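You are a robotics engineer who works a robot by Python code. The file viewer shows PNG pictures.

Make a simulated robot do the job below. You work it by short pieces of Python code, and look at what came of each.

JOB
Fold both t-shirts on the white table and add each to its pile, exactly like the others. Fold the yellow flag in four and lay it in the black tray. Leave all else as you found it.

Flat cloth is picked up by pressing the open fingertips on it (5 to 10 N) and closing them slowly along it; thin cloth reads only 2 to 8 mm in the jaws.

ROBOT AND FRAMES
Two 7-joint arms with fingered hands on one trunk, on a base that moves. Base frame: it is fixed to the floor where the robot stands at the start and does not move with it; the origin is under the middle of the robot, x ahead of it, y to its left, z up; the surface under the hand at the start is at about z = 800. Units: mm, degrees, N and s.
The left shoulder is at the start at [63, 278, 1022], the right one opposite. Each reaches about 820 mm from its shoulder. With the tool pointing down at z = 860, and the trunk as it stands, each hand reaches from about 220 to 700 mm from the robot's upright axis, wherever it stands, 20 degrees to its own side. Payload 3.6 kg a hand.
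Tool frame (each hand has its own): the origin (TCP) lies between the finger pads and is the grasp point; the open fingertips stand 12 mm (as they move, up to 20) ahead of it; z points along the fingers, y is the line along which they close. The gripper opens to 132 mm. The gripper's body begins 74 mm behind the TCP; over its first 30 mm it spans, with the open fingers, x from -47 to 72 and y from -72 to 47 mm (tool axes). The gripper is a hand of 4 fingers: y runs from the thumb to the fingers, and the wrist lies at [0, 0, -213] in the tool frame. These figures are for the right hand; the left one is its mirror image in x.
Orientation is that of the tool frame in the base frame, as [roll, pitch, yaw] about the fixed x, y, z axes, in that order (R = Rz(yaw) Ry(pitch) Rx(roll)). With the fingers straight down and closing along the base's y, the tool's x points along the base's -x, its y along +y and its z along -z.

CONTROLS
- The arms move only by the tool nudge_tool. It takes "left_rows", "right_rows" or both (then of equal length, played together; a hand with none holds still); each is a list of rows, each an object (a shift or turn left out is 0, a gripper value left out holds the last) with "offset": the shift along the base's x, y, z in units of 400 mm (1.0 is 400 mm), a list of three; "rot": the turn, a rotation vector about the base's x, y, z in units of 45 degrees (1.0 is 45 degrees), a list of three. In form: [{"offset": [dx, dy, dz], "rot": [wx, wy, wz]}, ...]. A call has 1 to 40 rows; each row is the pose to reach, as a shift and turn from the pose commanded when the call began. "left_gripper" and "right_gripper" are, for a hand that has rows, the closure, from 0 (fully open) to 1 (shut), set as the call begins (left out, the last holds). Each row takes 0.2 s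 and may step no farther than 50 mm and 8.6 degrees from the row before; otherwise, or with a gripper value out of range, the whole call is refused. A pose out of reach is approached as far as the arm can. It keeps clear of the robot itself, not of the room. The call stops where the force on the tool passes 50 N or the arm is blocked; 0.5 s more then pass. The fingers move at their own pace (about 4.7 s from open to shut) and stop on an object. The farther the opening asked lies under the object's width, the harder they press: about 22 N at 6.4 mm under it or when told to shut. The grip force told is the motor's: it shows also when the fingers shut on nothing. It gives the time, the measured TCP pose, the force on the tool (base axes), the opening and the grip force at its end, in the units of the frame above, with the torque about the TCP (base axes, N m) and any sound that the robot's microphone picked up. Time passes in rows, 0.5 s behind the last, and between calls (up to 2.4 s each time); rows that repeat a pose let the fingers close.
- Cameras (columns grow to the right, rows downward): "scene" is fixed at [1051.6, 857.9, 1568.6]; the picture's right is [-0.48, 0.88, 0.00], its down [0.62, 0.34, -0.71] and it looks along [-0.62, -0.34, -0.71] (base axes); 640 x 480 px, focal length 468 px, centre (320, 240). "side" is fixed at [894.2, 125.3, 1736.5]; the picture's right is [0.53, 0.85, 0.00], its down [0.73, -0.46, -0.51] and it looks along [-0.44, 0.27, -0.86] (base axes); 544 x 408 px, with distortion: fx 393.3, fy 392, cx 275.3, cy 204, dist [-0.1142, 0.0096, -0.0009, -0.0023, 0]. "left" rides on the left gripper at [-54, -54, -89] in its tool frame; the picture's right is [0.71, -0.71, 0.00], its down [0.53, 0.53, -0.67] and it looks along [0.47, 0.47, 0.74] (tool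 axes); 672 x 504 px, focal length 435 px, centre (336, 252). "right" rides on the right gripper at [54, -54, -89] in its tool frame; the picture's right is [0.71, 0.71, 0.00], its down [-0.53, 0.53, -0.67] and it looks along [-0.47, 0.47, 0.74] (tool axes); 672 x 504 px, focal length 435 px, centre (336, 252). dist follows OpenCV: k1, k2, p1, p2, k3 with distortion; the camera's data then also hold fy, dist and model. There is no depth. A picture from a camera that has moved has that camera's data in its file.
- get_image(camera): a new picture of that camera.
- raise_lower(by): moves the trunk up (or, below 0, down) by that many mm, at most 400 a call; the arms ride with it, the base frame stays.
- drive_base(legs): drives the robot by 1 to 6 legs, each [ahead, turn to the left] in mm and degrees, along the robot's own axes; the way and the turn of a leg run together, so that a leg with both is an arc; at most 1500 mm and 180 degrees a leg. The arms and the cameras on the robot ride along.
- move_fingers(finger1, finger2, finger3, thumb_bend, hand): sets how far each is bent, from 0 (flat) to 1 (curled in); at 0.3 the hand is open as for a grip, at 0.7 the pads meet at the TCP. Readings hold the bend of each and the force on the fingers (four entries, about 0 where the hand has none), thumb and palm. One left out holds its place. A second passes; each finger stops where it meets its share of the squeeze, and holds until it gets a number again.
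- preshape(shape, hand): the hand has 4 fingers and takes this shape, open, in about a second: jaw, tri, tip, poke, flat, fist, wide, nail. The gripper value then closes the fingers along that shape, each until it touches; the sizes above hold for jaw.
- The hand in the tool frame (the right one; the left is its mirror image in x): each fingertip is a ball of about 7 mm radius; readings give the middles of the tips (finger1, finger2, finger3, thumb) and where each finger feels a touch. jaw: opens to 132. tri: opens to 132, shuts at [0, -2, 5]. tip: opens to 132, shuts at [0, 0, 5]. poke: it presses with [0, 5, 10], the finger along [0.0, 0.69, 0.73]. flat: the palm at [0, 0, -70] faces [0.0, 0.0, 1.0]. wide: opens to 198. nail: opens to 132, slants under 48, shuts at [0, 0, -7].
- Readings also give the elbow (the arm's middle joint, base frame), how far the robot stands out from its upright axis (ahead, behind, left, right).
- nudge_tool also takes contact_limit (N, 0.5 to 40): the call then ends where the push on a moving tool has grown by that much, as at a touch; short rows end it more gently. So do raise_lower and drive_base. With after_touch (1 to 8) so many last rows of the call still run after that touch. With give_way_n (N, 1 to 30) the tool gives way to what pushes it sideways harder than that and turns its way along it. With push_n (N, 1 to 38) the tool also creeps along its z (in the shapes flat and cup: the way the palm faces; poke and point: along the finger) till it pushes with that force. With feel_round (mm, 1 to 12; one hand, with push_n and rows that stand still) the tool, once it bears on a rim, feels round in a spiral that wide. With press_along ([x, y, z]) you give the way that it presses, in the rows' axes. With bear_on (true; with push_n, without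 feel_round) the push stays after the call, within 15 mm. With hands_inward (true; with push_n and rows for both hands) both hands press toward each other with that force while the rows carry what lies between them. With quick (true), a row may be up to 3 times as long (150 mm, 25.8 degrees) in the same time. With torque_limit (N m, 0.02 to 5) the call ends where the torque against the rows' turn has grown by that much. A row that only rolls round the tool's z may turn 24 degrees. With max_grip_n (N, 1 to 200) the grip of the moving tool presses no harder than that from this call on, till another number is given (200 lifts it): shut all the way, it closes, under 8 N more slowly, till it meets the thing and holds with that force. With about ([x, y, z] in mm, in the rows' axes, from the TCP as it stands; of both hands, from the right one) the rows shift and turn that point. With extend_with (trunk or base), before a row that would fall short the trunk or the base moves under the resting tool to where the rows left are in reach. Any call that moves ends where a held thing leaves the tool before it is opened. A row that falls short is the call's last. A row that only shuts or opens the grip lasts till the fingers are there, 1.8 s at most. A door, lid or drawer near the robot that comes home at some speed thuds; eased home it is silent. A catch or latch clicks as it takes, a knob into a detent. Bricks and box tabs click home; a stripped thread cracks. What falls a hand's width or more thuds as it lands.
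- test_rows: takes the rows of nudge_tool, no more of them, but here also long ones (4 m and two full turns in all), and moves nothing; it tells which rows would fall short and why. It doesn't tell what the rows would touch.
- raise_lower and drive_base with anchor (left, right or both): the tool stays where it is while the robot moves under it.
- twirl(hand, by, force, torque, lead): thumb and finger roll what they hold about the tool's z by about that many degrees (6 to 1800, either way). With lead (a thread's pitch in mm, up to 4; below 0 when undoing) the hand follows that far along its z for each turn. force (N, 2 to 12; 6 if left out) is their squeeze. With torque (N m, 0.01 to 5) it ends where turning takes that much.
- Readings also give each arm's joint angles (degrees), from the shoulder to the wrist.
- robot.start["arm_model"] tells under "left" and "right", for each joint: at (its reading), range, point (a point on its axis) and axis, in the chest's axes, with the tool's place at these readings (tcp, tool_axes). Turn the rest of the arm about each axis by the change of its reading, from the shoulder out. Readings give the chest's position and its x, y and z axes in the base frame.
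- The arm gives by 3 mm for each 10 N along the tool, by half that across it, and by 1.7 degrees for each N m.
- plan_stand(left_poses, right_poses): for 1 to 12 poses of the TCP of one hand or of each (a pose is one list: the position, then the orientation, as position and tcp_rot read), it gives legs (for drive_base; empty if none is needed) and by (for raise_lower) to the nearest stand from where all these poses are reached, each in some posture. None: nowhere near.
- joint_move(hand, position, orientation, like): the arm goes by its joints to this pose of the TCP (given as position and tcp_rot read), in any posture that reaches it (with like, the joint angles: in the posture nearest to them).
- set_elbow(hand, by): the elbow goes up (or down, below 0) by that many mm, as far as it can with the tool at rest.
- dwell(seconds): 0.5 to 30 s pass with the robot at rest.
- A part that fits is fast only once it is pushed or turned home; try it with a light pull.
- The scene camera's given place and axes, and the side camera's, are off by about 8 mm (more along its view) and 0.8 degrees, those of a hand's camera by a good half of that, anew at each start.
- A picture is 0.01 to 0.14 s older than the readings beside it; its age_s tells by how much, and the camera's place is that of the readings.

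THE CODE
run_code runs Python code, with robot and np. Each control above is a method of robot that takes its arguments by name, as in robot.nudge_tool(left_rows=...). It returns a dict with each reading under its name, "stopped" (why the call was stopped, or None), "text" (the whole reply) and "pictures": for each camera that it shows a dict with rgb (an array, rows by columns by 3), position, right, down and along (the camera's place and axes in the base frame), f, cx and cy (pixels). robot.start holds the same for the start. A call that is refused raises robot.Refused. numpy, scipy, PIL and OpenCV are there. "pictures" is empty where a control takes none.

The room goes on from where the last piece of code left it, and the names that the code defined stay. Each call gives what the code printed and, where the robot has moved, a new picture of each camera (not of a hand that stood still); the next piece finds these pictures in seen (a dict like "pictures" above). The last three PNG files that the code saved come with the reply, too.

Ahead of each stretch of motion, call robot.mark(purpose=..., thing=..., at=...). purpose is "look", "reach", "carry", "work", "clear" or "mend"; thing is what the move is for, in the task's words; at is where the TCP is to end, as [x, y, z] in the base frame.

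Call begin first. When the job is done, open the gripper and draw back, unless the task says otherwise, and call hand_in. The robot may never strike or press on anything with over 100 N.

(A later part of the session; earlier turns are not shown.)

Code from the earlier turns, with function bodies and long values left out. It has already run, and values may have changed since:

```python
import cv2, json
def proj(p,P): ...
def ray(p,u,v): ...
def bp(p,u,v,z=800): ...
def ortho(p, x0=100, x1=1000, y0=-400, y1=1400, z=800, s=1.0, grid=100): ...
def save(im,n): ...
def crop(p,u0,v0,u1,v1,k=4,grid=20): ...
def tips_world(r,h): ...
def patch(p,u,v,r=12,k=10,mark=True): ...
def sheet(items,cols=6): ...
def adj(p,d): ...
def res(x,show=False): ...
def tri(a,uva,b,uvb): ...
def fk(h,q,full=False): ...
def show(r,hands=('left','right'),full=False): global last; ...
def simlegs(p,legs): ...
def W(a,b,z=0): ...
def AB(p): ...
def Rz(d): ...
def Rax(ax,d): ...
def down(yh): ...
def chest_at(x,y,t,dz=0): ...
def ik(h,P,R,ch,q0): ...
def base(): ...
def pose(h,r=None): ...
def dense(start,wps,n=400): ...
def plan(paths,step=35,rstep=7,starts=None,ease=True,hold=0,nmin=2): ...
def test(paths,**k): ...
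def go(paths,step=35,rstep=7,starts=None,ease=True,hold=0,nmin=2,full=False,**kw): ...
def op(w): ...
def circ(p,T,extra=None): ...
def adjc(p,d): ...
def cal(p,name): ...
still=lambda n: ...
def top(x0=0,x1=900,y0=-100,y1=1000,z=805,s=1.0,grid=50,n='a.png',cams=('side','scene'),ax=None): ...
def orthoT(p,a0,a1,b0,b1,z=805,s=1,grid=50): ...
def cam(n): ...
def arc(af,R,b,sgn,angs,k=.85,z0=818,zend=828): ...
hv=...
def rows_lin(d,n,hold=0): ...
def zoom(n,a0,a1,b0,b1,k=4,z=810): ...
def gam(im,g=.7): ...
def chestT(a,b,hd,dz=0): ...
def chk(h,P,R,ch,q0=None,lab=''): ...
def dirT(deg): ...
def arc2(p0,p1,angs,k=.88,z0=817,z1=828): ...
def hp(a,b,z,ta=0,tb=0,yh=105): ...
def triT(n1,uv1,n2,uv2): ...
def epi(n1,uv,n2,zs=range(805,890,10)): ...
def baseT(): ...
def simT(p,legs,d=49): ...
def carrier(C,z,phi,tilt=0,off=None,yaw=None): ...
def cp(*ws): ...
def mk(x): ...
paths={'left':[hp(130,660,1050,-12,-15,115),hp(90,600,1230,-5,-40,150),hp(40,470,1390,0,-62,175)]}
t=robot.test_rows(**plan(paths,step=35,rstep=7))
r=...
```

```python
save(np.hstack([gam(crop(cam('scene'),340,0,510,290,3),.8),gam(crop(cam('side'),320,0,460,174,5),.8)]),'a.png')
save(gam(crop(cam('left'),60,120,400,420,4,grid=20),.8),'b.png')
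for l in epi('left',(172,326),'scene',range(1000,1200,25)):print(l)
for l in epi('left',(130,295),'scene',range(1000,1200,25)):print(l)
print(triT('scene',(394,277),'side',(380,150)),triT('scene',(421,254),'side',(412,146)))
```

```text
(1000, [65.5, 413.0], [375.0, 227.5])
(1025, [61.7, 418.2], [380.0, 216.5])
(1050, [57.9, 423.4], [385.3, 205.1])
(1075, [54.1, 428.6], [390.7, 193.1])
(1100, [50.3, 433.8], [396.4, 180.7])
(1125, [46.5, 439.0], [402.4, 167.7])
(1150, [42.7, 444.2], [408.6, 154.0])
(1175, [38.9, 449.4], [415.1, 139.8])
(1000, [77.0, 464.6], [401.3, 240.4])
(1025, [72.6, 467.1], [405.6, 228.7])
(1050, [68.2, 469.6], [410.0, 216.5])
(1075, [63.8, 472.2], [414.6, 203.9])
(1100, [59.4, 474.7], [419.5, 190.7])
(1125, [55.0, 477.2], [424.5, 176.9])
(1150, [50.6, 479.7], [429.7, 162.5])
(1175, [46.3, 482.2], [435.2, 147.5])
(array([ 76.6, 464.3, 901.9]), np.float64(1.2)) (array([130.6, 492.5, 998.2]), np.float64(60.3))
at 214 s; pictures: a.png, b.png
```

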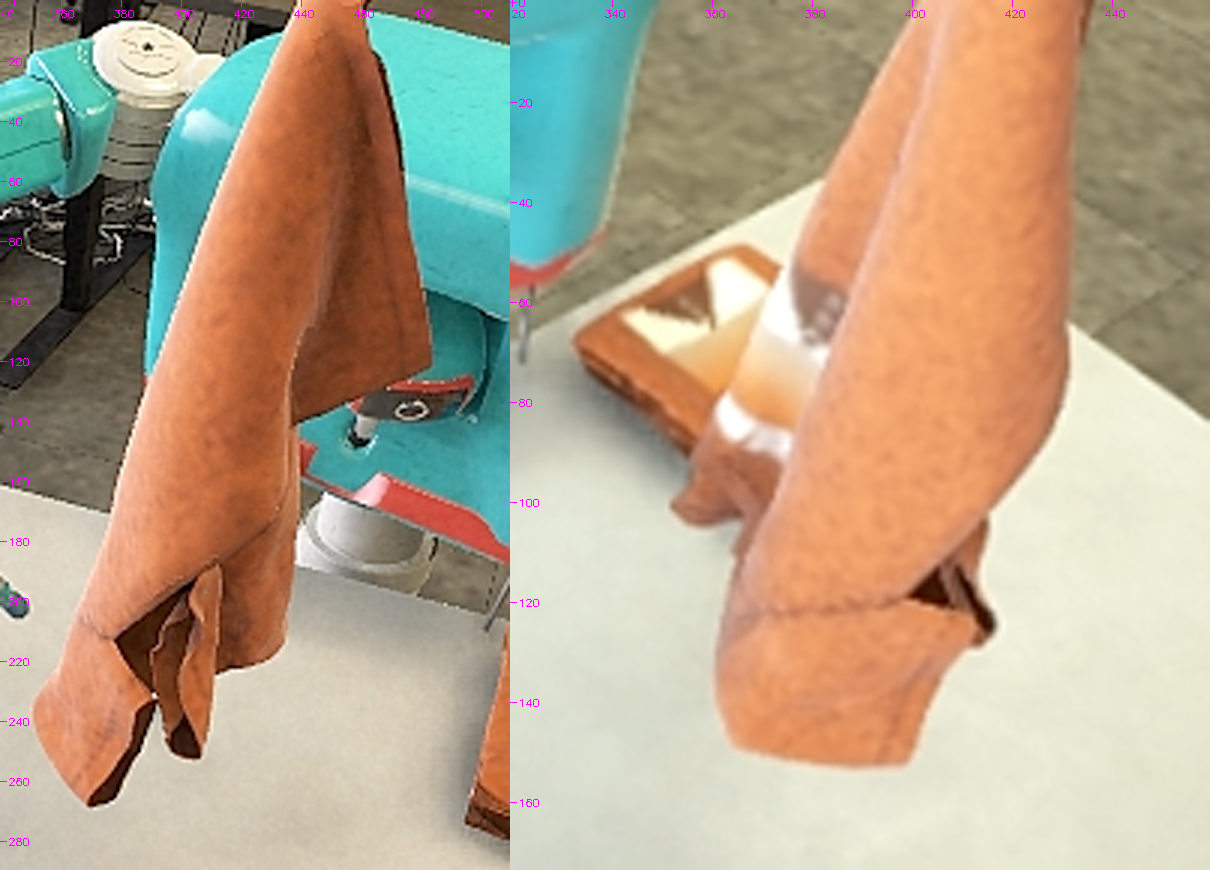

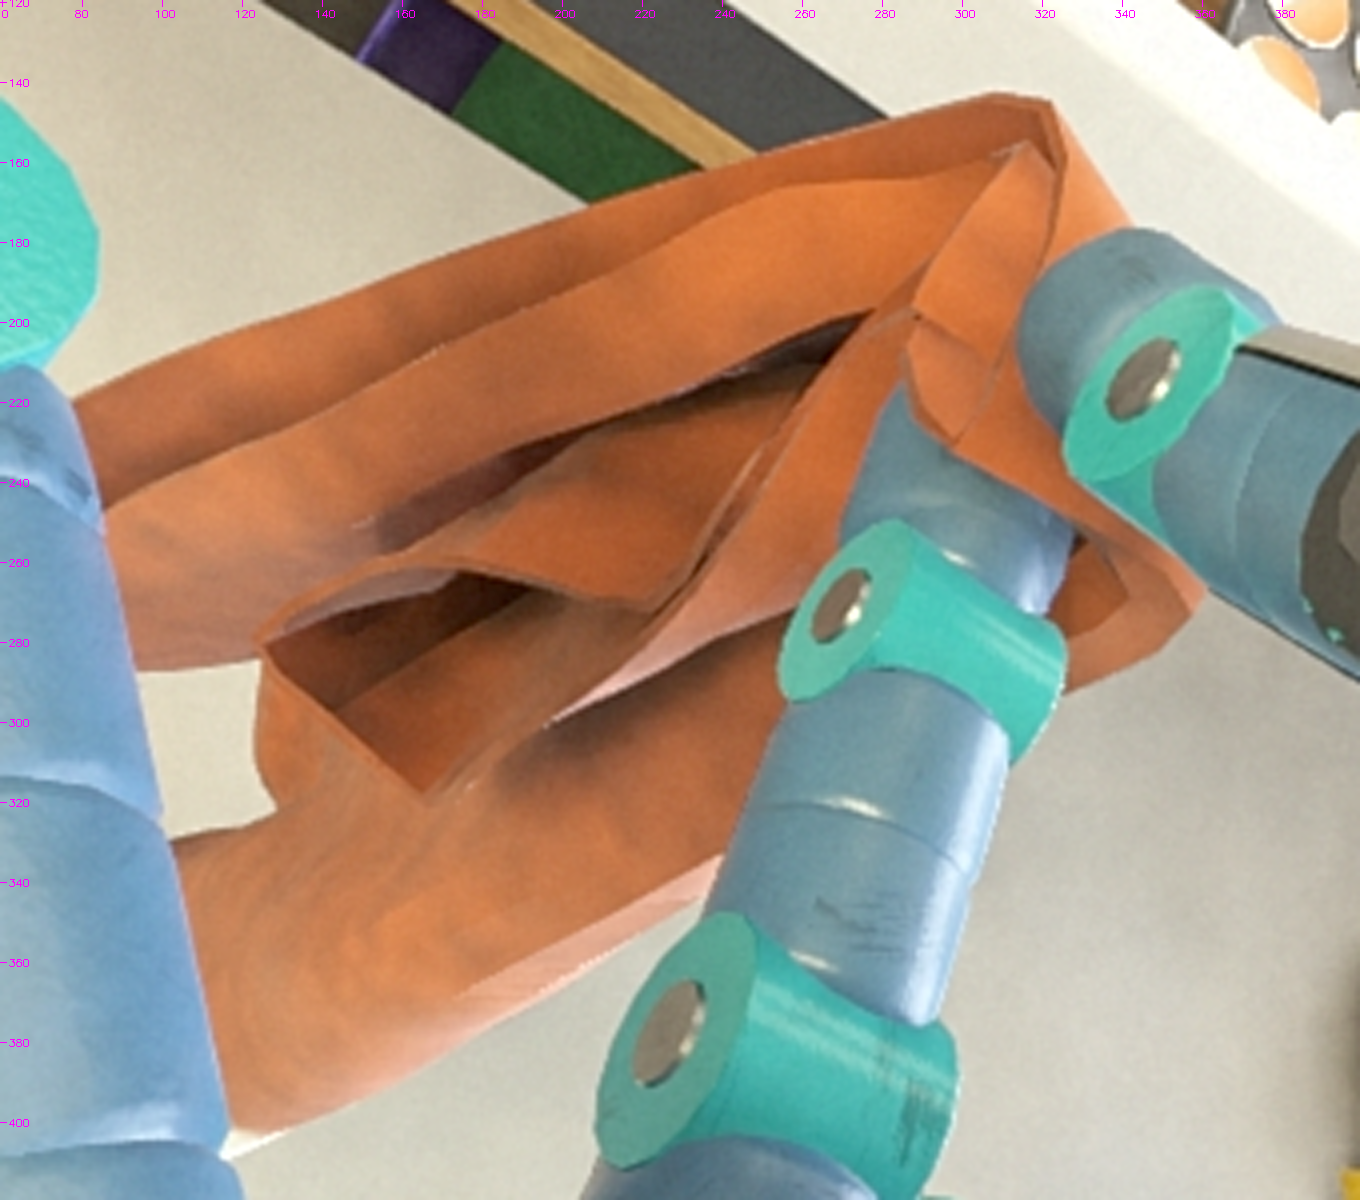

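```python
sc=cam('scene');si=cam('side');lf=cam('left');G=pose('left')[0]
def T3(p): return np.r_[AB(p),round(p[2],1)]
for uv in[(483,122),(474,60),(440,140)]:
    o,d=ray(sc,*uv)
    for t in range(680,980,40):
        P=o+t*d;print(uv,T3(P),'dist',round(np.linalg.norm(P-G)),'side',proj(si,P).round(),'left',proj(lf,P).round())
print(triT('scene',(443,210),'side',(353,102)))
```

```text
(483, 122) [  60.2  538.1 1239.8] dist 166 side [432.  29.] left [ 58. 204.]
(483, 122) [  25.2  537.  1220.5] dist 183 side [417.  29.] left [ 17. 275.]
(483, 122) [  -9.9  535.9 1201.3] dist 206 side [402.  29.] left [-23. 344.]
(483, 122) [ -44.9  534.9 1182. ] dist 234 side [389.  28.] left [-62. 413.]
(483, 122) [ -80.   533.8 1162.8] dist 265 side [376.  28.] left [-101.  481.]
(483, 122) [-115.   532.7 1143.5] dist 298 side [364.  28.] left [-140.  548.]
(483, 122) [-150.   531.7 1124.2] dist 333 side [353.  28.] left [-178.  615.]
(483, 122) [-185.1  530.6 1105. ] dist 368 side [342.  28.] left [-215.  681.]
(474, 60) [  30.3  504.1 1305.8] dist 92 side [419.  -1.] left [117. 268.]
(474, 60) [  -6.5  501.  1290.4] dist 114 side [403.  -2.] left [ 67. 367.]
(474, 60) [ -43.3  497.9 1275. ] dist 145 side [387.  -3.] left [ 16. 468.]
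(474, 60) [ -80.1  494.9 1259.7] dist 179 side [372.  -4.] left [-36. 571.]
(474, 60) [-116.9  491.8 1244.3] dist 216 side [358.  -4.] left [-89. 677.]
(474, 60) [-153.7  488.8 1228.9] dist 253 side [345.  -5.] left [-144.  785.]
(474, 60) [-190.5  485.7 1213.5] dist 291 side [332.  -5.] left [-200.  895.]
(474, 60) [-227.3  482.6 1198.1] dist 330 side [321.  -6.] left [-257. 1008.]
(440, 140) [  80.7  490.6 1210.6] dist 185 side [421.  54.] left [156. 231.]
(440, 140) [  46.8  486.7 1189.6] dist 201 side [405.  54.] left [128. 288.]
(440, 140) [  13.   482.8 1168.7] dist 223 side [391.  54.] left [101. 344.]
(440, 140) [ -20.9  479.  1147.7] dist 250 side [377.  55.] left [ 75. 397.]
(440, 140) [ -54.7  475.1 1126.7] dist 280 side [364.  55.] left [ 49. 449.]
(440, 140) [ -88.5  471.3 1105.7] dist 312 side [351.  55.] left [ 25. 499.]
(440, 140) [-122.4  467.4 1084.7] dist 346 side [340.  56.] left [  1. 548.]
(440, 140) [-156.2  463.5 1063.8] dist 381 side [329.  56.] left [-22. 595.]
(array([-81.7, 504.2, 946.2]), np.float64(20.9))
at 216 s; pictures: none, as the robot has not moved
```

```python
paths={'left':[hp(70,420,1370,-30,-45,135),hp(90,330,1340,-58,-22,95)]}
t=robot.test_rows(**plan(paths,step=25,rstep=6));print(t['text'])
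if t['text'].startswith('every'):
    robot.mark(purpose='work',thing='orange t-shirt',at=W(90,330,1340).round().tolist())
    r=go(paths,step=25,rstep=6,full=True)
```

```text
every row is in reach
left fingertips at the last pose, as now bent (base frame): [[581.0, 623.0, 1350.0], [511.0, 581.0, 1330.0], [442.0, 549.0, 1329.0], [511.0, 576.0, 1342.0]]
t 219.5 stopped None base [-77.1, 715.7, -10.3] chest [-62.7, 713.5, 1090.6]
  left [507.8, 585.0, 1339.9] [-119.4, 6.9, -153.0] F [-2.8, 2.2, -0.8] w 0.0 gf 22.3
    tips [[-83.6, -0.2, -0.2], [-0.3, 6.2, 9.0], [75.7, 0.3, 3.3], [0.5, -6.6, 7.3]] bend [0.18, 0.66, 0.27, 0.7] ff [0.0, 0.0, 0.0, 0.0, 0.0, 0.0] 
    q [117.9, 34.1, -54.1, 55.8, -84.9, 64.4, -1.0] elbow [292.0, 947.1, 1275.0]
  >> ["left joints allow a turn about the tool's z of: [170.0, -170.0]"]
at 220 s; pictures: scene, left, side
```

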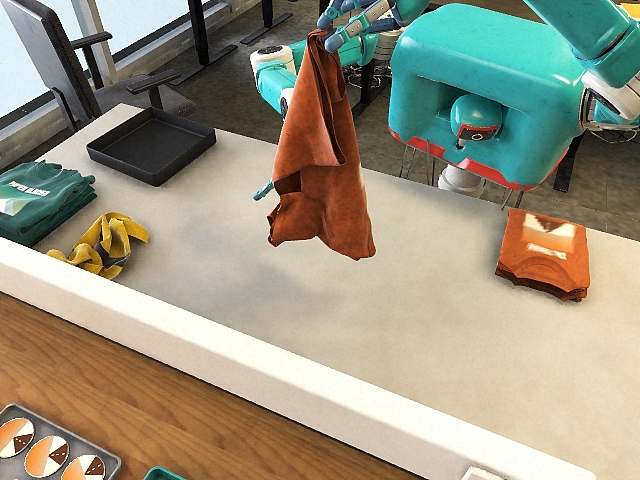

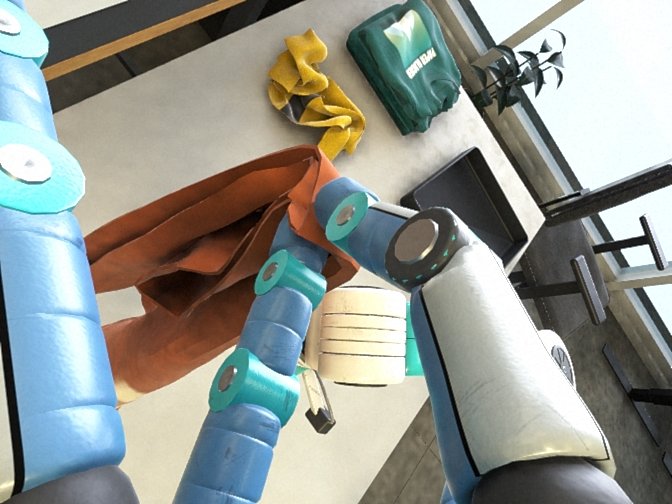

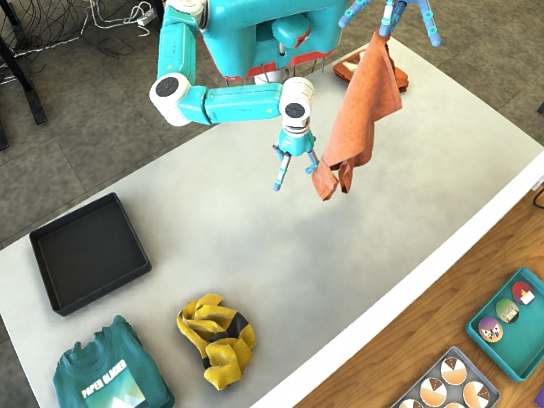

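```python
save(np.hstack([gam(crop(cam('scene'),250,20,400,270,4),.7),gam(crop(cam('side'),290,10,440,210,5),.8)]),'a.png')
print(triT('scene',(344,162),'side',(401,107)))
print(triT('scene',(314,165),'side',(374,122)))
print(triT('scene',(274,181),'side',(330,168)))
```

```text
(array([ 140.8,  372.9, 1175.3]), np.float64(3.6))
(array([ 124.3,  321.1, 1146.4]), np.float64(2.6))
(array([ 105.1,  230. , 1062. ]), np.float64(18.8))
at 222 s; pictures: a.png
```

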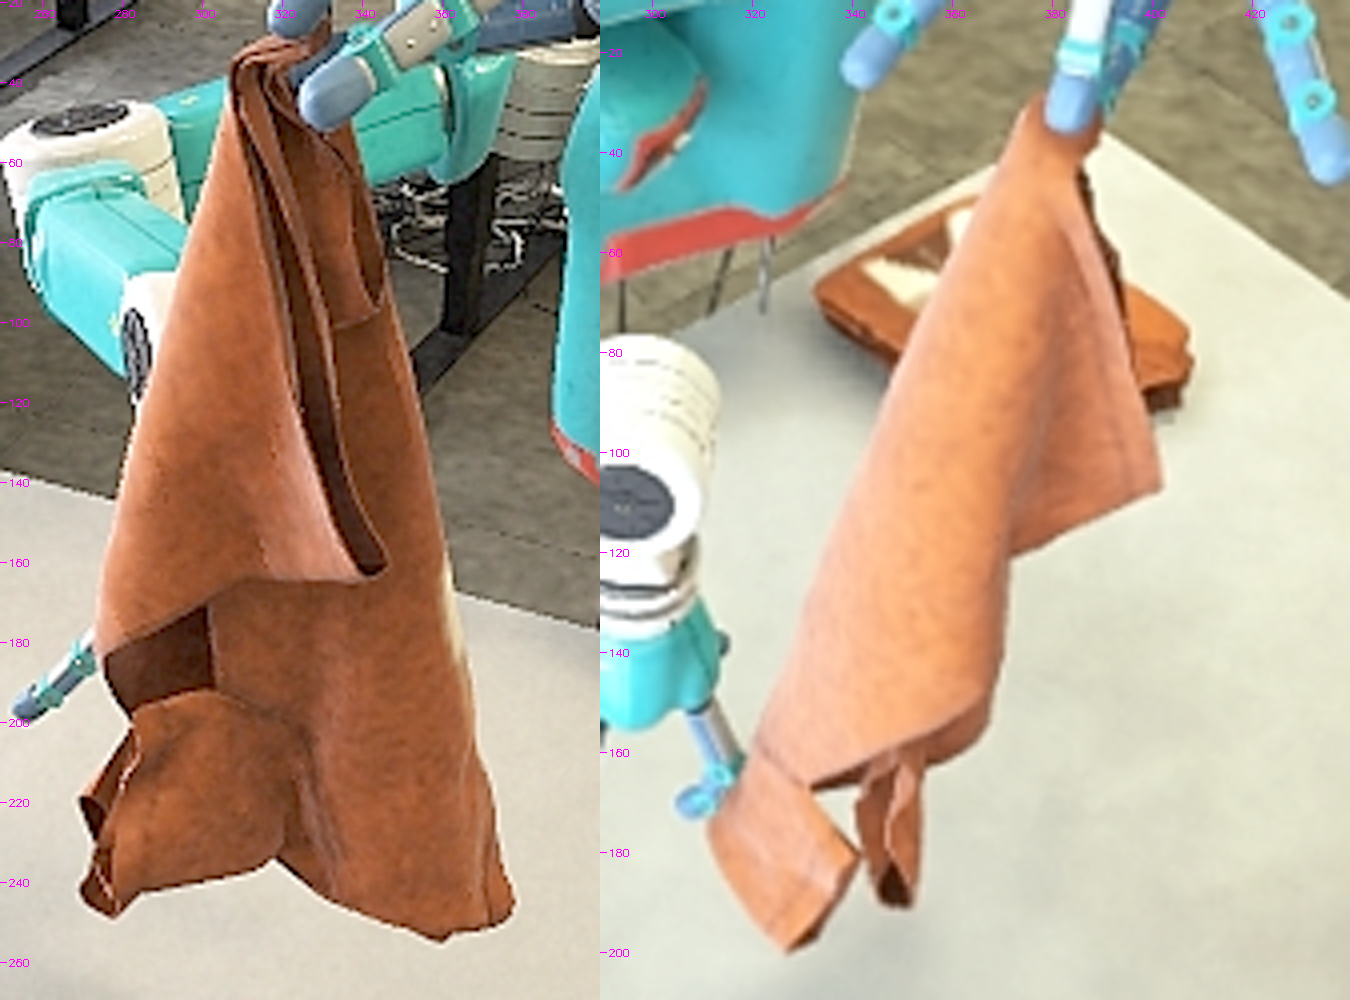

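```python
print(triT('scene',(343,97),'side',(395,73)))
paths={'left':[hp(10,270,1335,-62,-12,92),hp(-90,180,1310,-64,0,90),hp(-110,215,1220,-60,0,90),hp(-115,340,1080,-52,0,90),hp(-120,460,940,-42,0,90),hp(-120,545,852,-35,0,90)],
       'right':[hp(-60,60,960,0,0,30),hp(-110,-60,980,0,0,30),hp(-110,-70,980,0,0,30),hp(-110,-70,980,0,0,30),hp(-110,-70,980,0,0,30),hp(-110,-70,980,0,0,30)]}
t=robot.test_rows(**plan(paths,step=30,rstep=6));print(t['text'])
if t['text'].startswith('every'):
    robot.mark(purpose='work',thing='orange t-shirt',at=W(-120,545,852).round().tolist())
    r=go(paths,step=30,rstep=6,full=True)
    top(-330,250,-20,680,s=1.1,ax='h',z=812)
```

```text
(array([ 114.7,  354.9, 1256. ]), np.float64(8.5))
every row is in reach
left fingertips at the last pose, as now bent (base frame): [[362.0, 788.0, 852.0], [278.0, 780.0, 840.0], [204.0, 772.0, 848.0], [279.0, 771.0, 850.0]]
right fingertips at the last pose, as now bent (base frame): [[292.0, 243.0, 985.0], [373.0, 189.0, 975.0], [397.0, 93.0, 986.0], [315.0, 148.0, 975.0]]
t 229.1 stopped None base [-77.0, 715.7, -10.3] chest [-62.9, 713.3, 1090.0]
  left [278.4, 780.4, 852.3] [-145.2, 0.0, -175.2] F [-0.9, 0.8, -0.7] w 0.0 gf 21.7
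    tips [[-83.6, -0.2, -0.2], [0.0, 6.7, 9.8], [75.7, 0.3, 3.3], [0.4, -5.6, 7.2]] bend [0.18, 0.65, 0.27, 0.7] ff [0.0, 0.0, 0.0, 0.0, 0.1, 0.1] 
    q [68.5, 69.9, -77.7, 138.9, -111.4, 44.7, 13.5] elbow [261.8, 1184.1, 1090.9]
  right [343.6, 168.1, 980.0] [179.9, 0.0, 124.9] F [-0.6, 1.0, -0.4] w 55.8 gf 0.0
    tips [[91.8, -0.2, -5.1], [0.3, 34.9, 5.0], [-92.3, -0.4, -6.3], [0.5, -34.7, 4.8]] bend [0.1, 0.53, 0.09, 0.53] ff [0.1, 0.0, 0.0, 0.1, 0.1, 0.0] 
    q [71.4, 75.2, -49.9, 78.6, 91.0, -103.2, -25.4] elbow [60.8, 150.9, 1128.0]
  >> ["left joints allow a turn about the tool's z of: [250.0, -170.0]", "right joints allow a turn about the tool's z of: [190.0, -140.0]"]
at 229 s; pictures: scene, right, left, side, a.png
```

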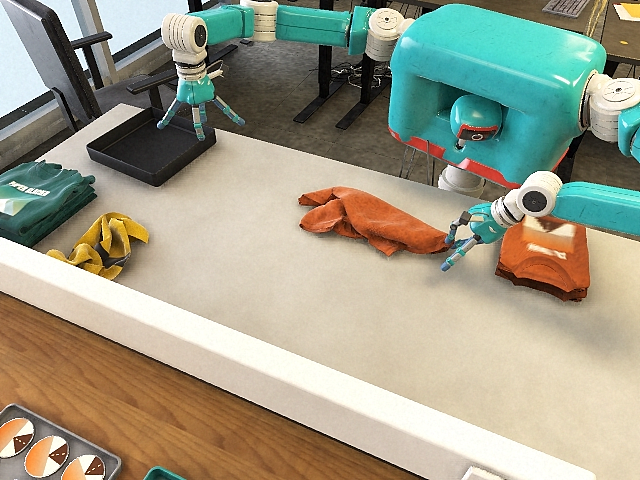

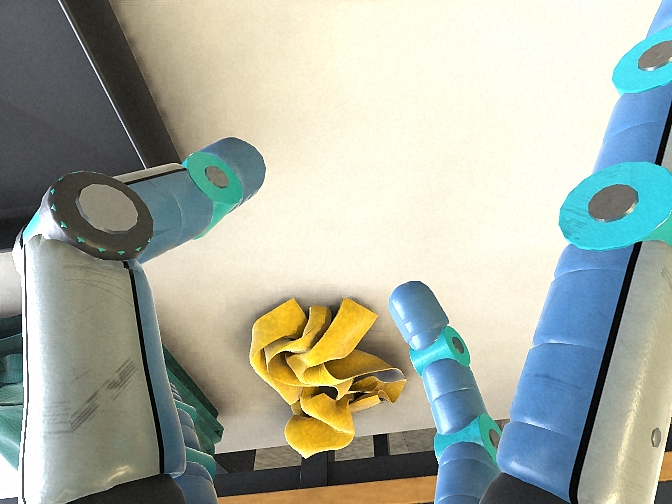

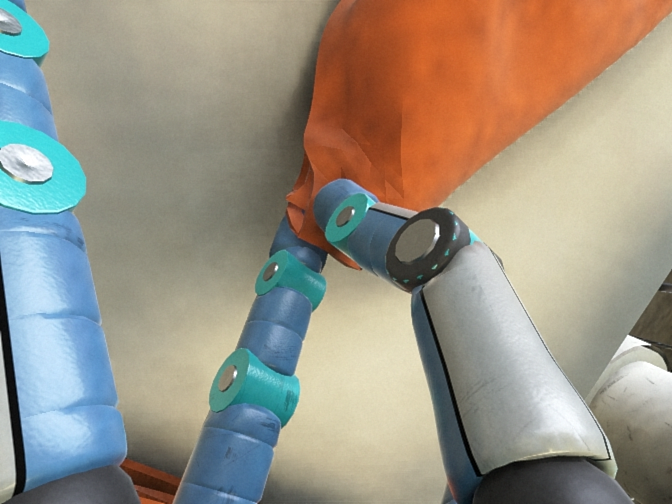

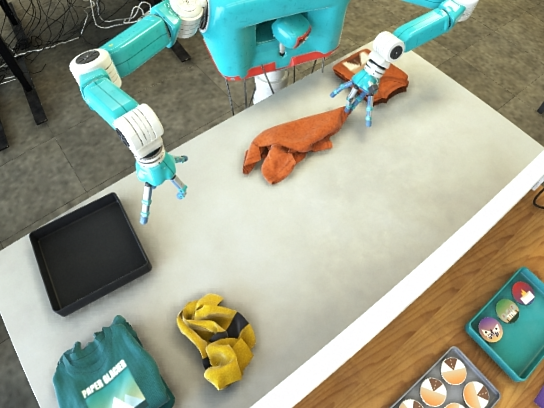

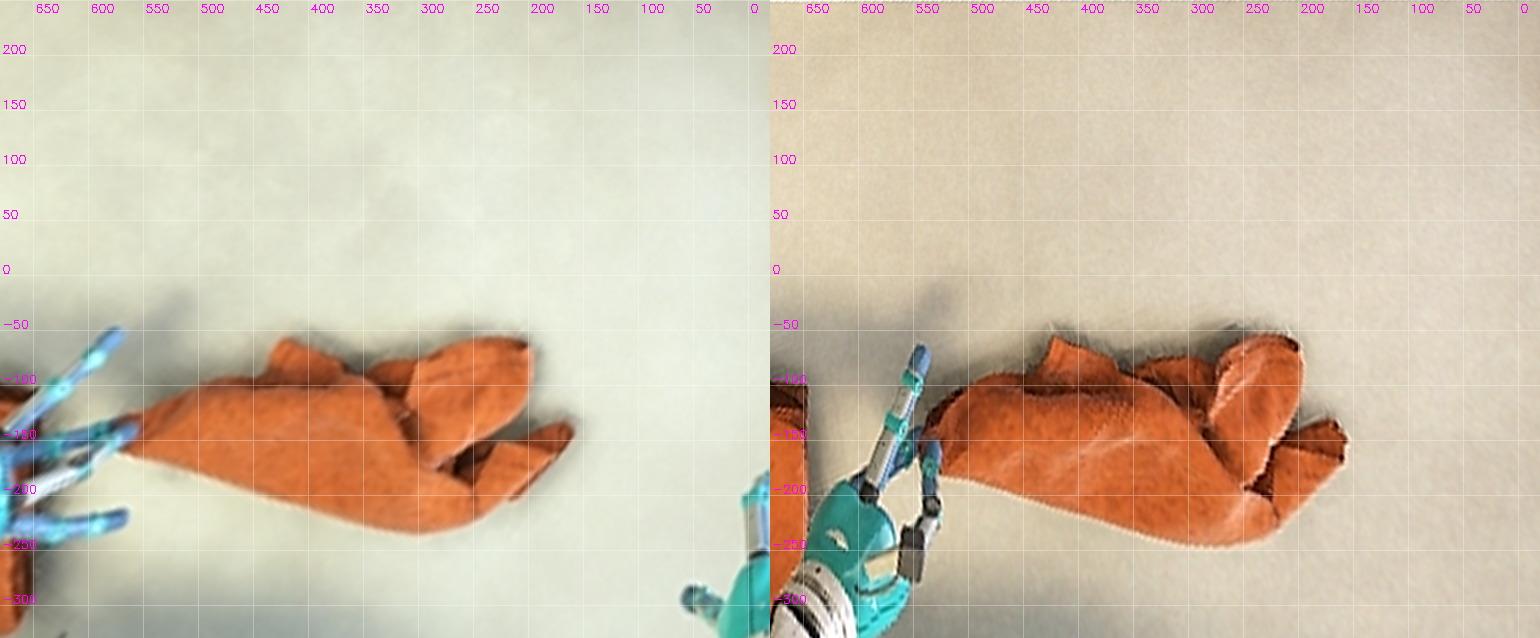

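```python
save(gam(crop(cam('scene'),290,175,470,270,8),.7),'a.png');save(gam(crop(cam('side'),235,95,365,195,10),.8),'b.png')
print(triT('scene',(390,255),'side',(331,148)))
```

```text
(array([-61.5, 423.3, 807.4]), np.float64(4.8))
at 229 s; pictures: a.png, b.png
```

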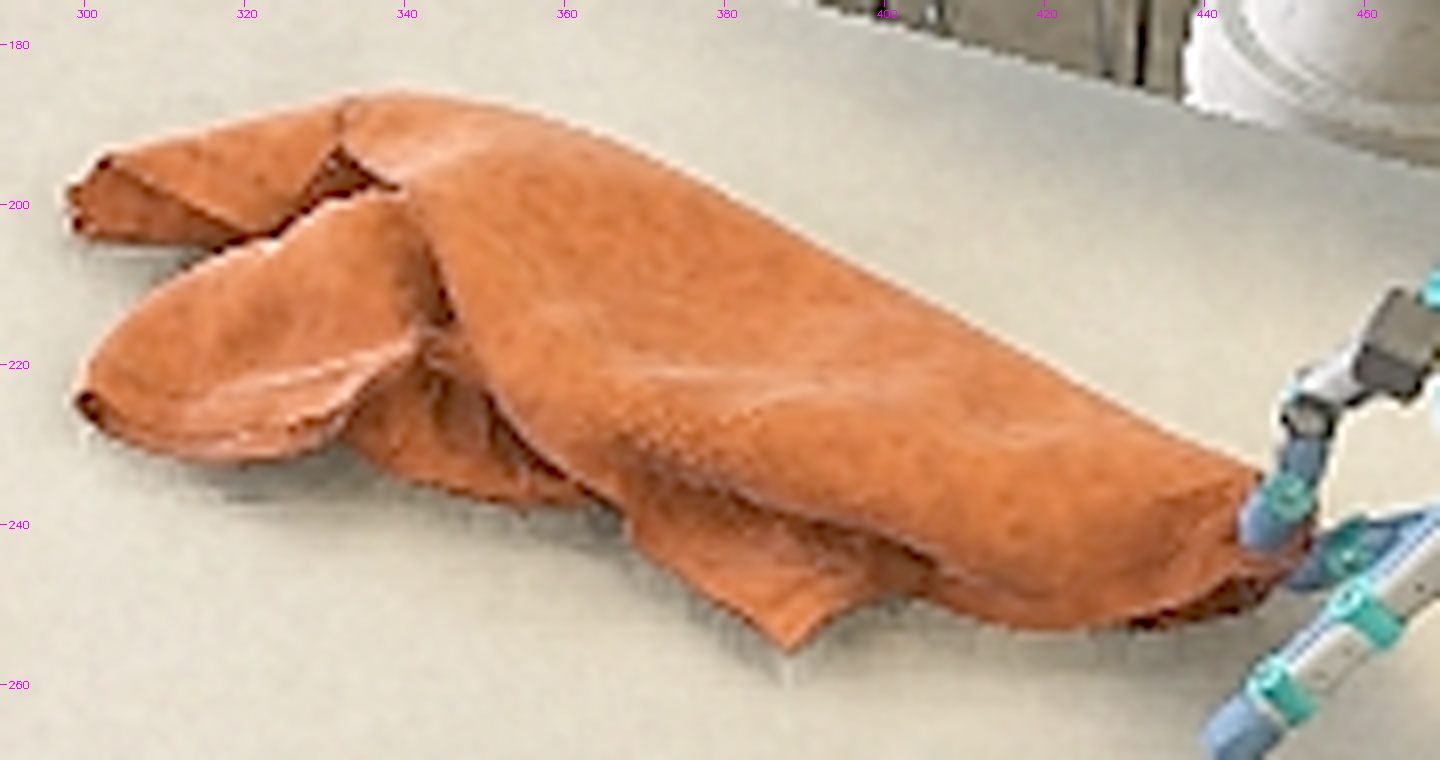

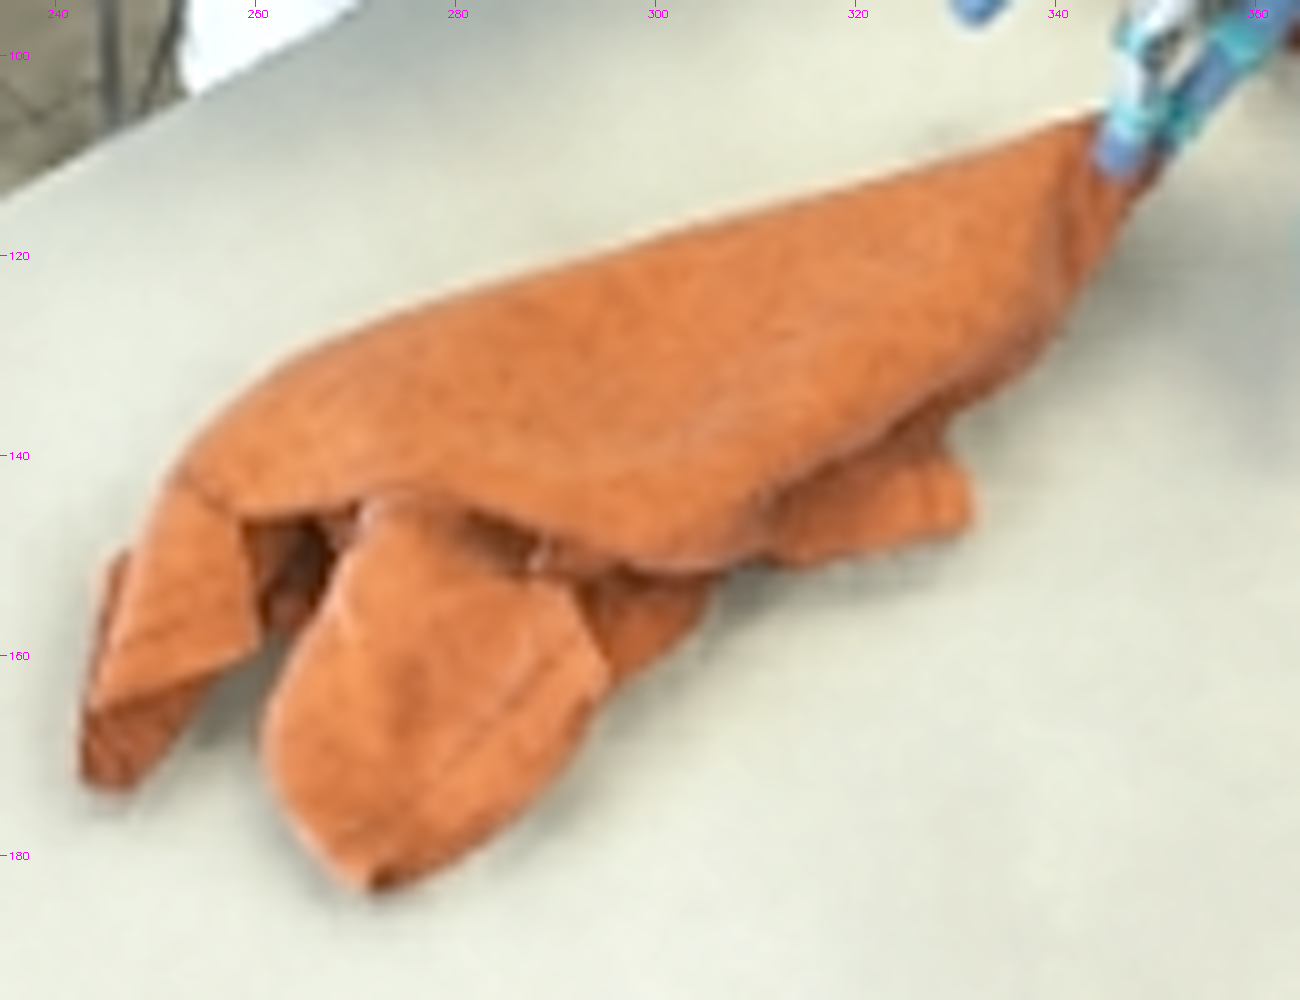

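```python
robot.mark(purpose='reach',thing='orange t-shirt',at=W(-64,413,835).round().tolist())
paths={'left':[hp(-120,552,848,-35,0,90),hp(-118,580,862,-33,0,90),hp(-90,620,930,-22,0,90),hp(-50,650,950,-12,0,90)],
       'right':[hp(-100,-20,975,0,0,30),hp(-85,130,950,0,0,25),hp(-68,330,900,0,0,20),hp(-62,412,850,0,0,18)]}
t=robot.test_rows(**plan(paths,step=30,rstep=6));print(t['text'])
if t['text'].startswith('every'):
    r=go({'left':[hp(-120,549,846,-35,0,90)]},step=2,ease=False,left_gripper=op(40))
    r=go(paths,step=32,rstep=6,full=True,right_gripper=op(36))
    hv(z=808,r_=80,s=4);top(-330,150,100,680,s=1.35,ax='h',z=812)
```

```text
every row is in reach
left fingertips at the last pose, as now bent (base frame): [[423.0, 899.0, 950.0], [339.0, 896.0, 938.0], [265.0, 884.0, 946.0], [340.0, 884.0, 944.0]]
right fingertips at the last pose, as now bent (base frame): [[313.0, 737.0, 855.0], [381.0, 667.0, 845.0], [385.0, 569.0, 856.0], [317.0, 639.0, 845.0]]
t 230.5 stopped None base [-77.1, 715.7, -10.3] chest [-62.9, 713.4, 1090.0]
  left [278.8, 784.5, 845.9] [-145.2, 0.1, -175.2] F [-1.0, 0.8, -0.9] w 41.7 gf 0.1
  >> ["left joints allow a turn about the tool's z of: [250.0, -190.0]"]
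t 234.3 stopped None base [-77.1, 715.7, -10.3] chest [-62.8, 713.4, 1090.0]
  left [339.3, 890.7, 949.8] [-167.7, -0.3, -174.7] F [-0.3, 0.4, -0.5] w 40.8 gf 0.0
    tips [[-93.5, 0.0, -6.8], [-0.8, 26.9, 4.6], [96.1, -0.6, -9.6], [0.4, -26.6, 5.2]] bend [0.07, 0.58, 0.05, 0.57] ff [0.0, 0.0, 0.0, 0.1, 0.0, 0.0] 
    q [87.2, 82.1, -73.6, 127.8, -75.0, 72.8, -10.9] elbow [230.1, 1205.0, 1178.9]
  right [348.7, 653.4, 849.7] [-179.9, 0.0, 113.4] F [-0.5, 1.3, -0.1] w 36.6 gf 0.0
    tips [[90.2, 0.0, -4.3], [-0.4, 24.4, 5.6], [-92.3, -0.4, -6.3], [-0.1, -24.1, 4.5]] bend [0.11, 0.59, 0.09, 0.59] ff [0.1, 0.0, 0.1, 0.0, 0.1, 0.0] 
    q [81.2, 18.1, -67.0, 86.7, 78.5, -94.6, 48.6] elbow [232.0, 388.8, 1047.9]
  >> ["left joints allow a turn about the tool's z of: [160.0, -180.0]", "right joints allow a turn about the tool's z of: [130.0, -220.0]"]
at 234 s; pictures: scene, right, left, side, b.png, a.png
```

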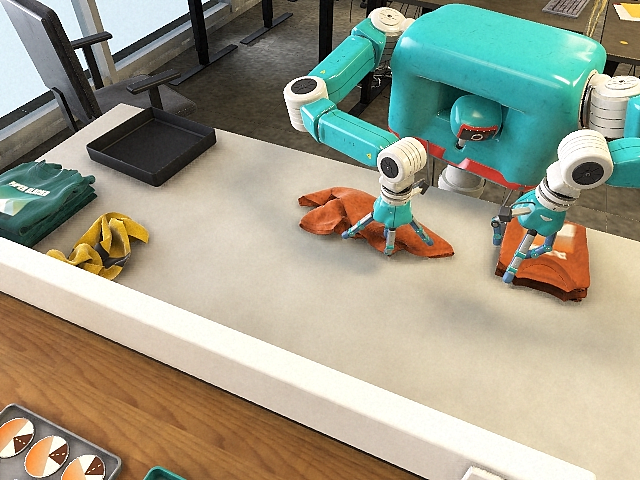

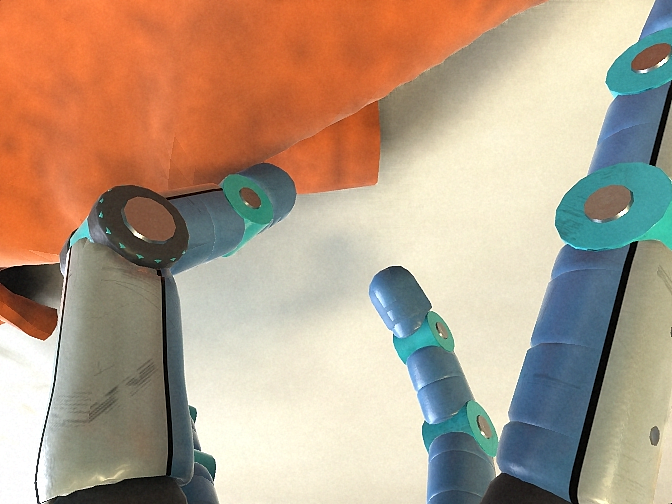

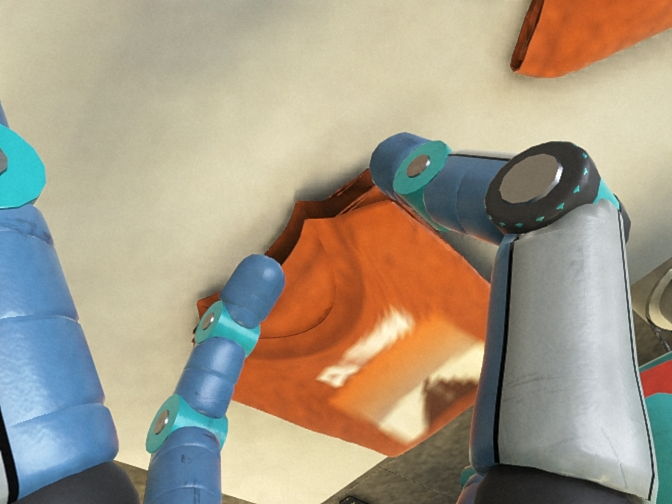

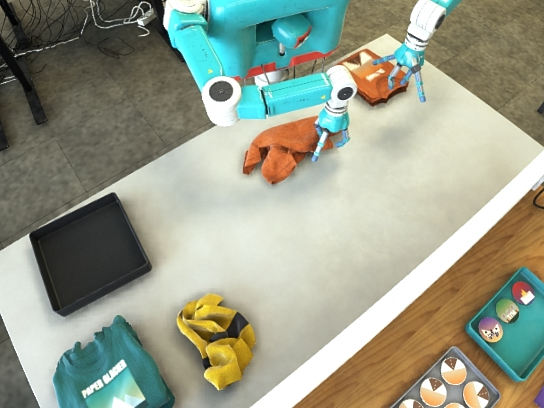

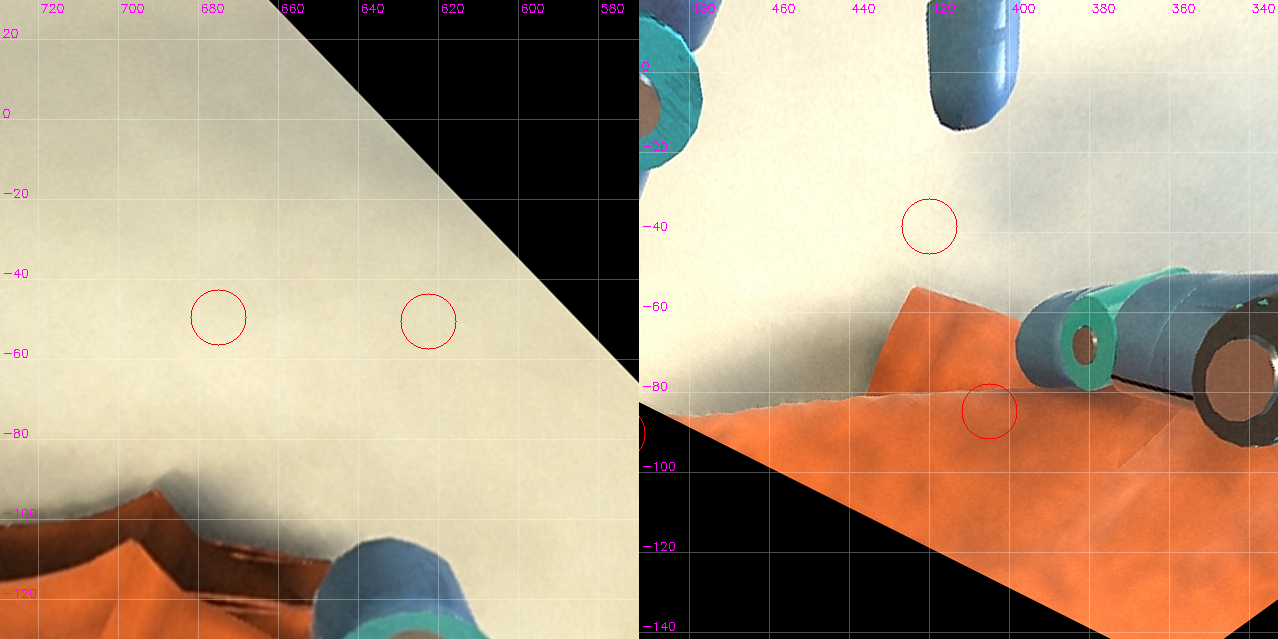

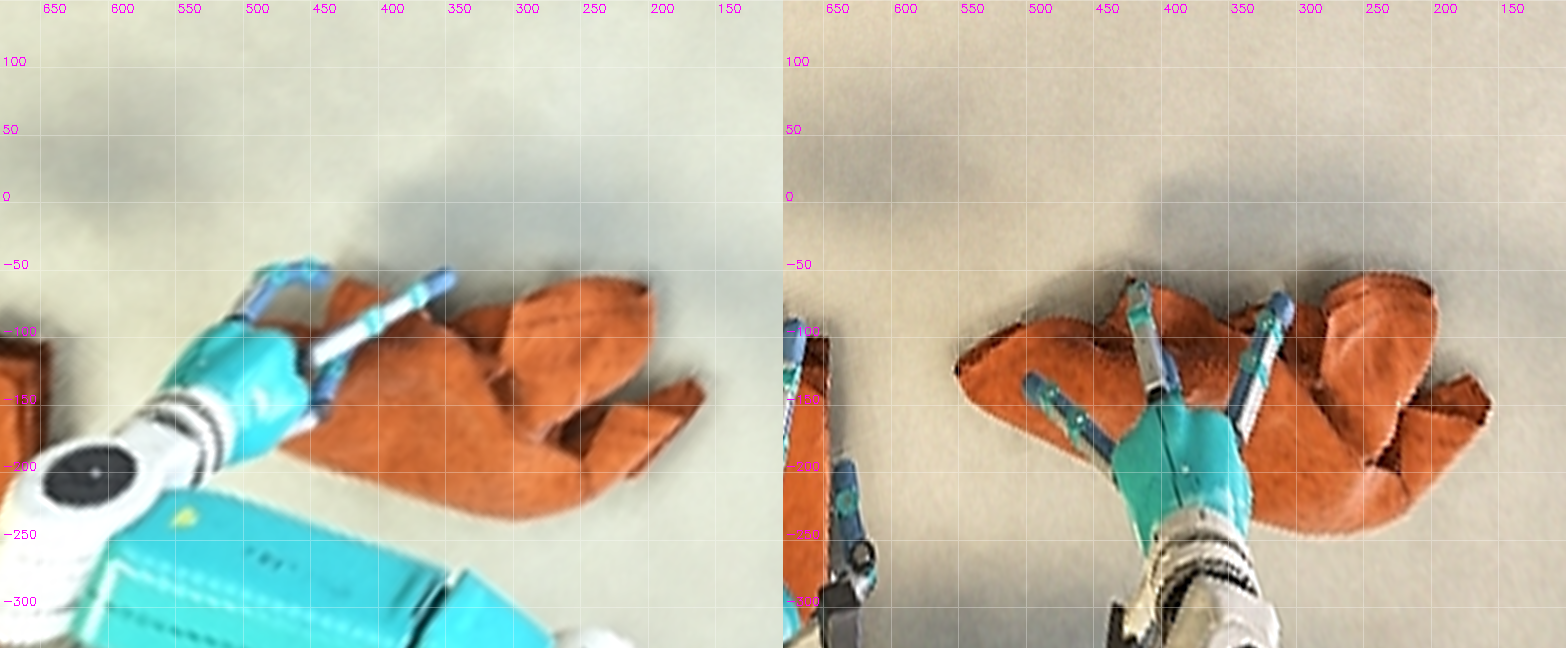

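```python
def grab(hs,dirs,push=7,n=7,npush=5):
    r=show(robot.nudge_tool(**{h+'_rows':still(npush) for h in hs},push_n=push),hands=hs)
    r=show(robot.nudge_tool(**{h+'_rows':rows_lin(dirs[h],n,3) for h in hs},**{h+'_gripper':1 for h in hs}),hands=hs,full=True)
    for h in hs: print(h,AB(pose(h)[0]))
    return r
r=go({'right':[hp(-53,419,830,0,0,18),hp(-56,418,822,0,0,18),hp(-64,416,820,0,0,18)]},step=9)
robot.mark(purpose='work',thing='orange t-shirt',at=W(-68,415,815).round().tolist())
r=grab(['right'],{'right':-4*dirT(18)},n=6)
```

```text
t 235.7 stopped None base [-77.0, 715.7, -10.3] chest [-62.9, 713.4, 1090.0]
  right [346.2, 656.3, 820.0] [-179.8, 0.0, 112.9] F [-0.4, 1.1, -0.3] w 36.6 gf 0.0
  >> ["right joints allow a turn about the tool's z of: [130.0, -220.0]"]
t 237.0 stopped None base [-77.1, 715.7, -10.3] chest [-63.5, 713.6, 1090.3]
  right [346.4, 656.5, 814.8] [-179.5, 0.0, 112.9] F [-1.9, 0.9, 7.5] w 37.2 gf 0.1
t 241.0 stopped None base [-77.1, 715.7, -10.3] chest [-63.1, 713.7, 1090.2]
  right [344.4, 656.1, 816.1] [179.6, -0.1, 113.0] F [2.0, 2.2, 8.3] w 0.0 gf 21.8
    tips [[82.4, -0.5, 0.2], [0.8, 3.6, 6.8], [-80.7, 0.5, 2.5], [0.6, -3.9, 5.2]] bend [0.2, 0.7, 0.21, 0.7] ff [0.0, 0.1, 0.1, 0.0, 0.0, 0.1] 
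    q [77.9, 17.2, -69.2, 86.7, 75.0, -91.7, 49.3] elbow [227.9, 389.2, 1027.1]
right [-65.9 415.6]
at 241 s; pictures: scene, right, side
```

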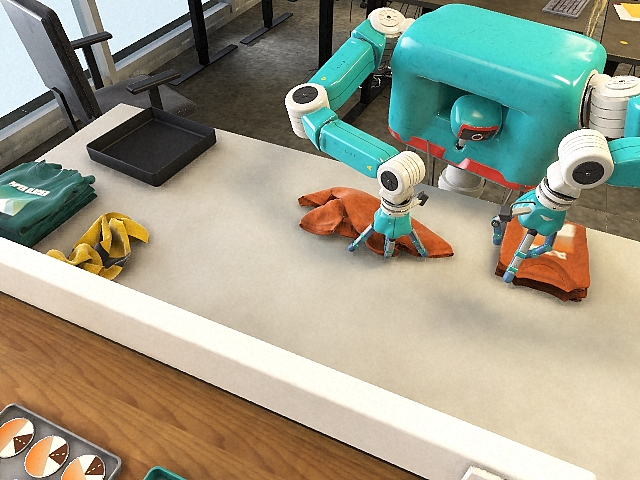

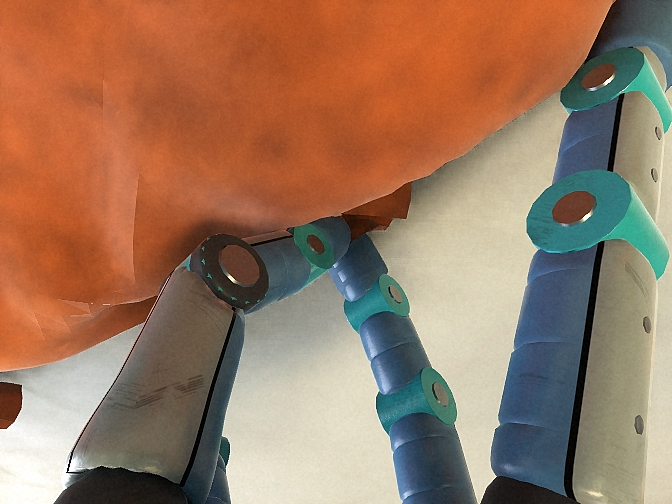

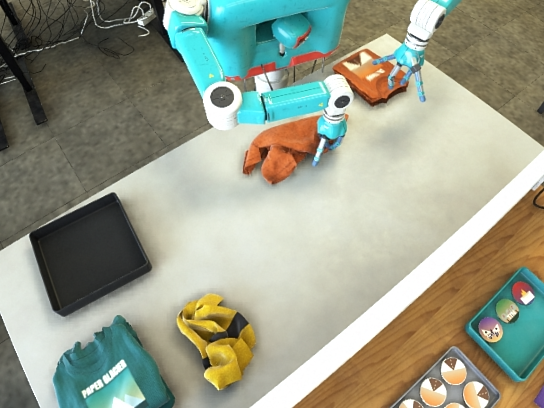

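```python
paths={'right':[hp(-35,412,860,0,0,18),hp(-5,400,950,4,-8,18),hp(-40,380,1060,10,-15,18)]}
t=robot.test_rows(**plan(paths,step=25,rstep=6));print(t['text'])
if t['text'].startswith('every'):
    robot.mark(purpose='work',thing='orange t-shirt',at=W(-40,380,1060).round().tolist())
    r=go(paths,step=25,rstep=6,full=True)
    save(gam(crop(cam('scene'),270,100,480,290,6),.7),'a.png');save(gam(crop(cam('side'),220,60,380,210,7),.8),'b.png')
```

```text
every row is in reach
right fingertips at the last pose, as now bent (base frame): [[341.0, 697.0, 1060.0], [377.0, 624.0, 1049.0], [403.0, 547.0, 1046.0], [370.0, 621.0, 1049.0]]
t 244.6 stopped None base [-77.1, 715.7, -10.3] chest [-63.0, 713.7, 1091.4]
  right [372.4, 622.4, 1054.5] [163.0, -4.9, 112.5] F [-0.8, 1.1, -0.8] w 0.0 gf 22.1
    tips [[83.4, 0.1, 0.2], [0.8, 3.6, 6.8], [-80.7, 0.5, 2.5], [0.6, -3.9, 5.2]] bend [0.19, 0.7, 0.2, 0.7] ff [0.0, 0.0, 0.0, 0.0, 0.0, 0.1] 
    q [92.3, 31.6, -49.0, 96.1, 85.7, -99.1, 50.1] elbow [223.9, 336.0, 1141.0]
  >> ["right joints allow a turn about the tool's z of: [120.0, -220.0]"]
at 245 s; pictures: scene, right, side, a.png, b.png
```

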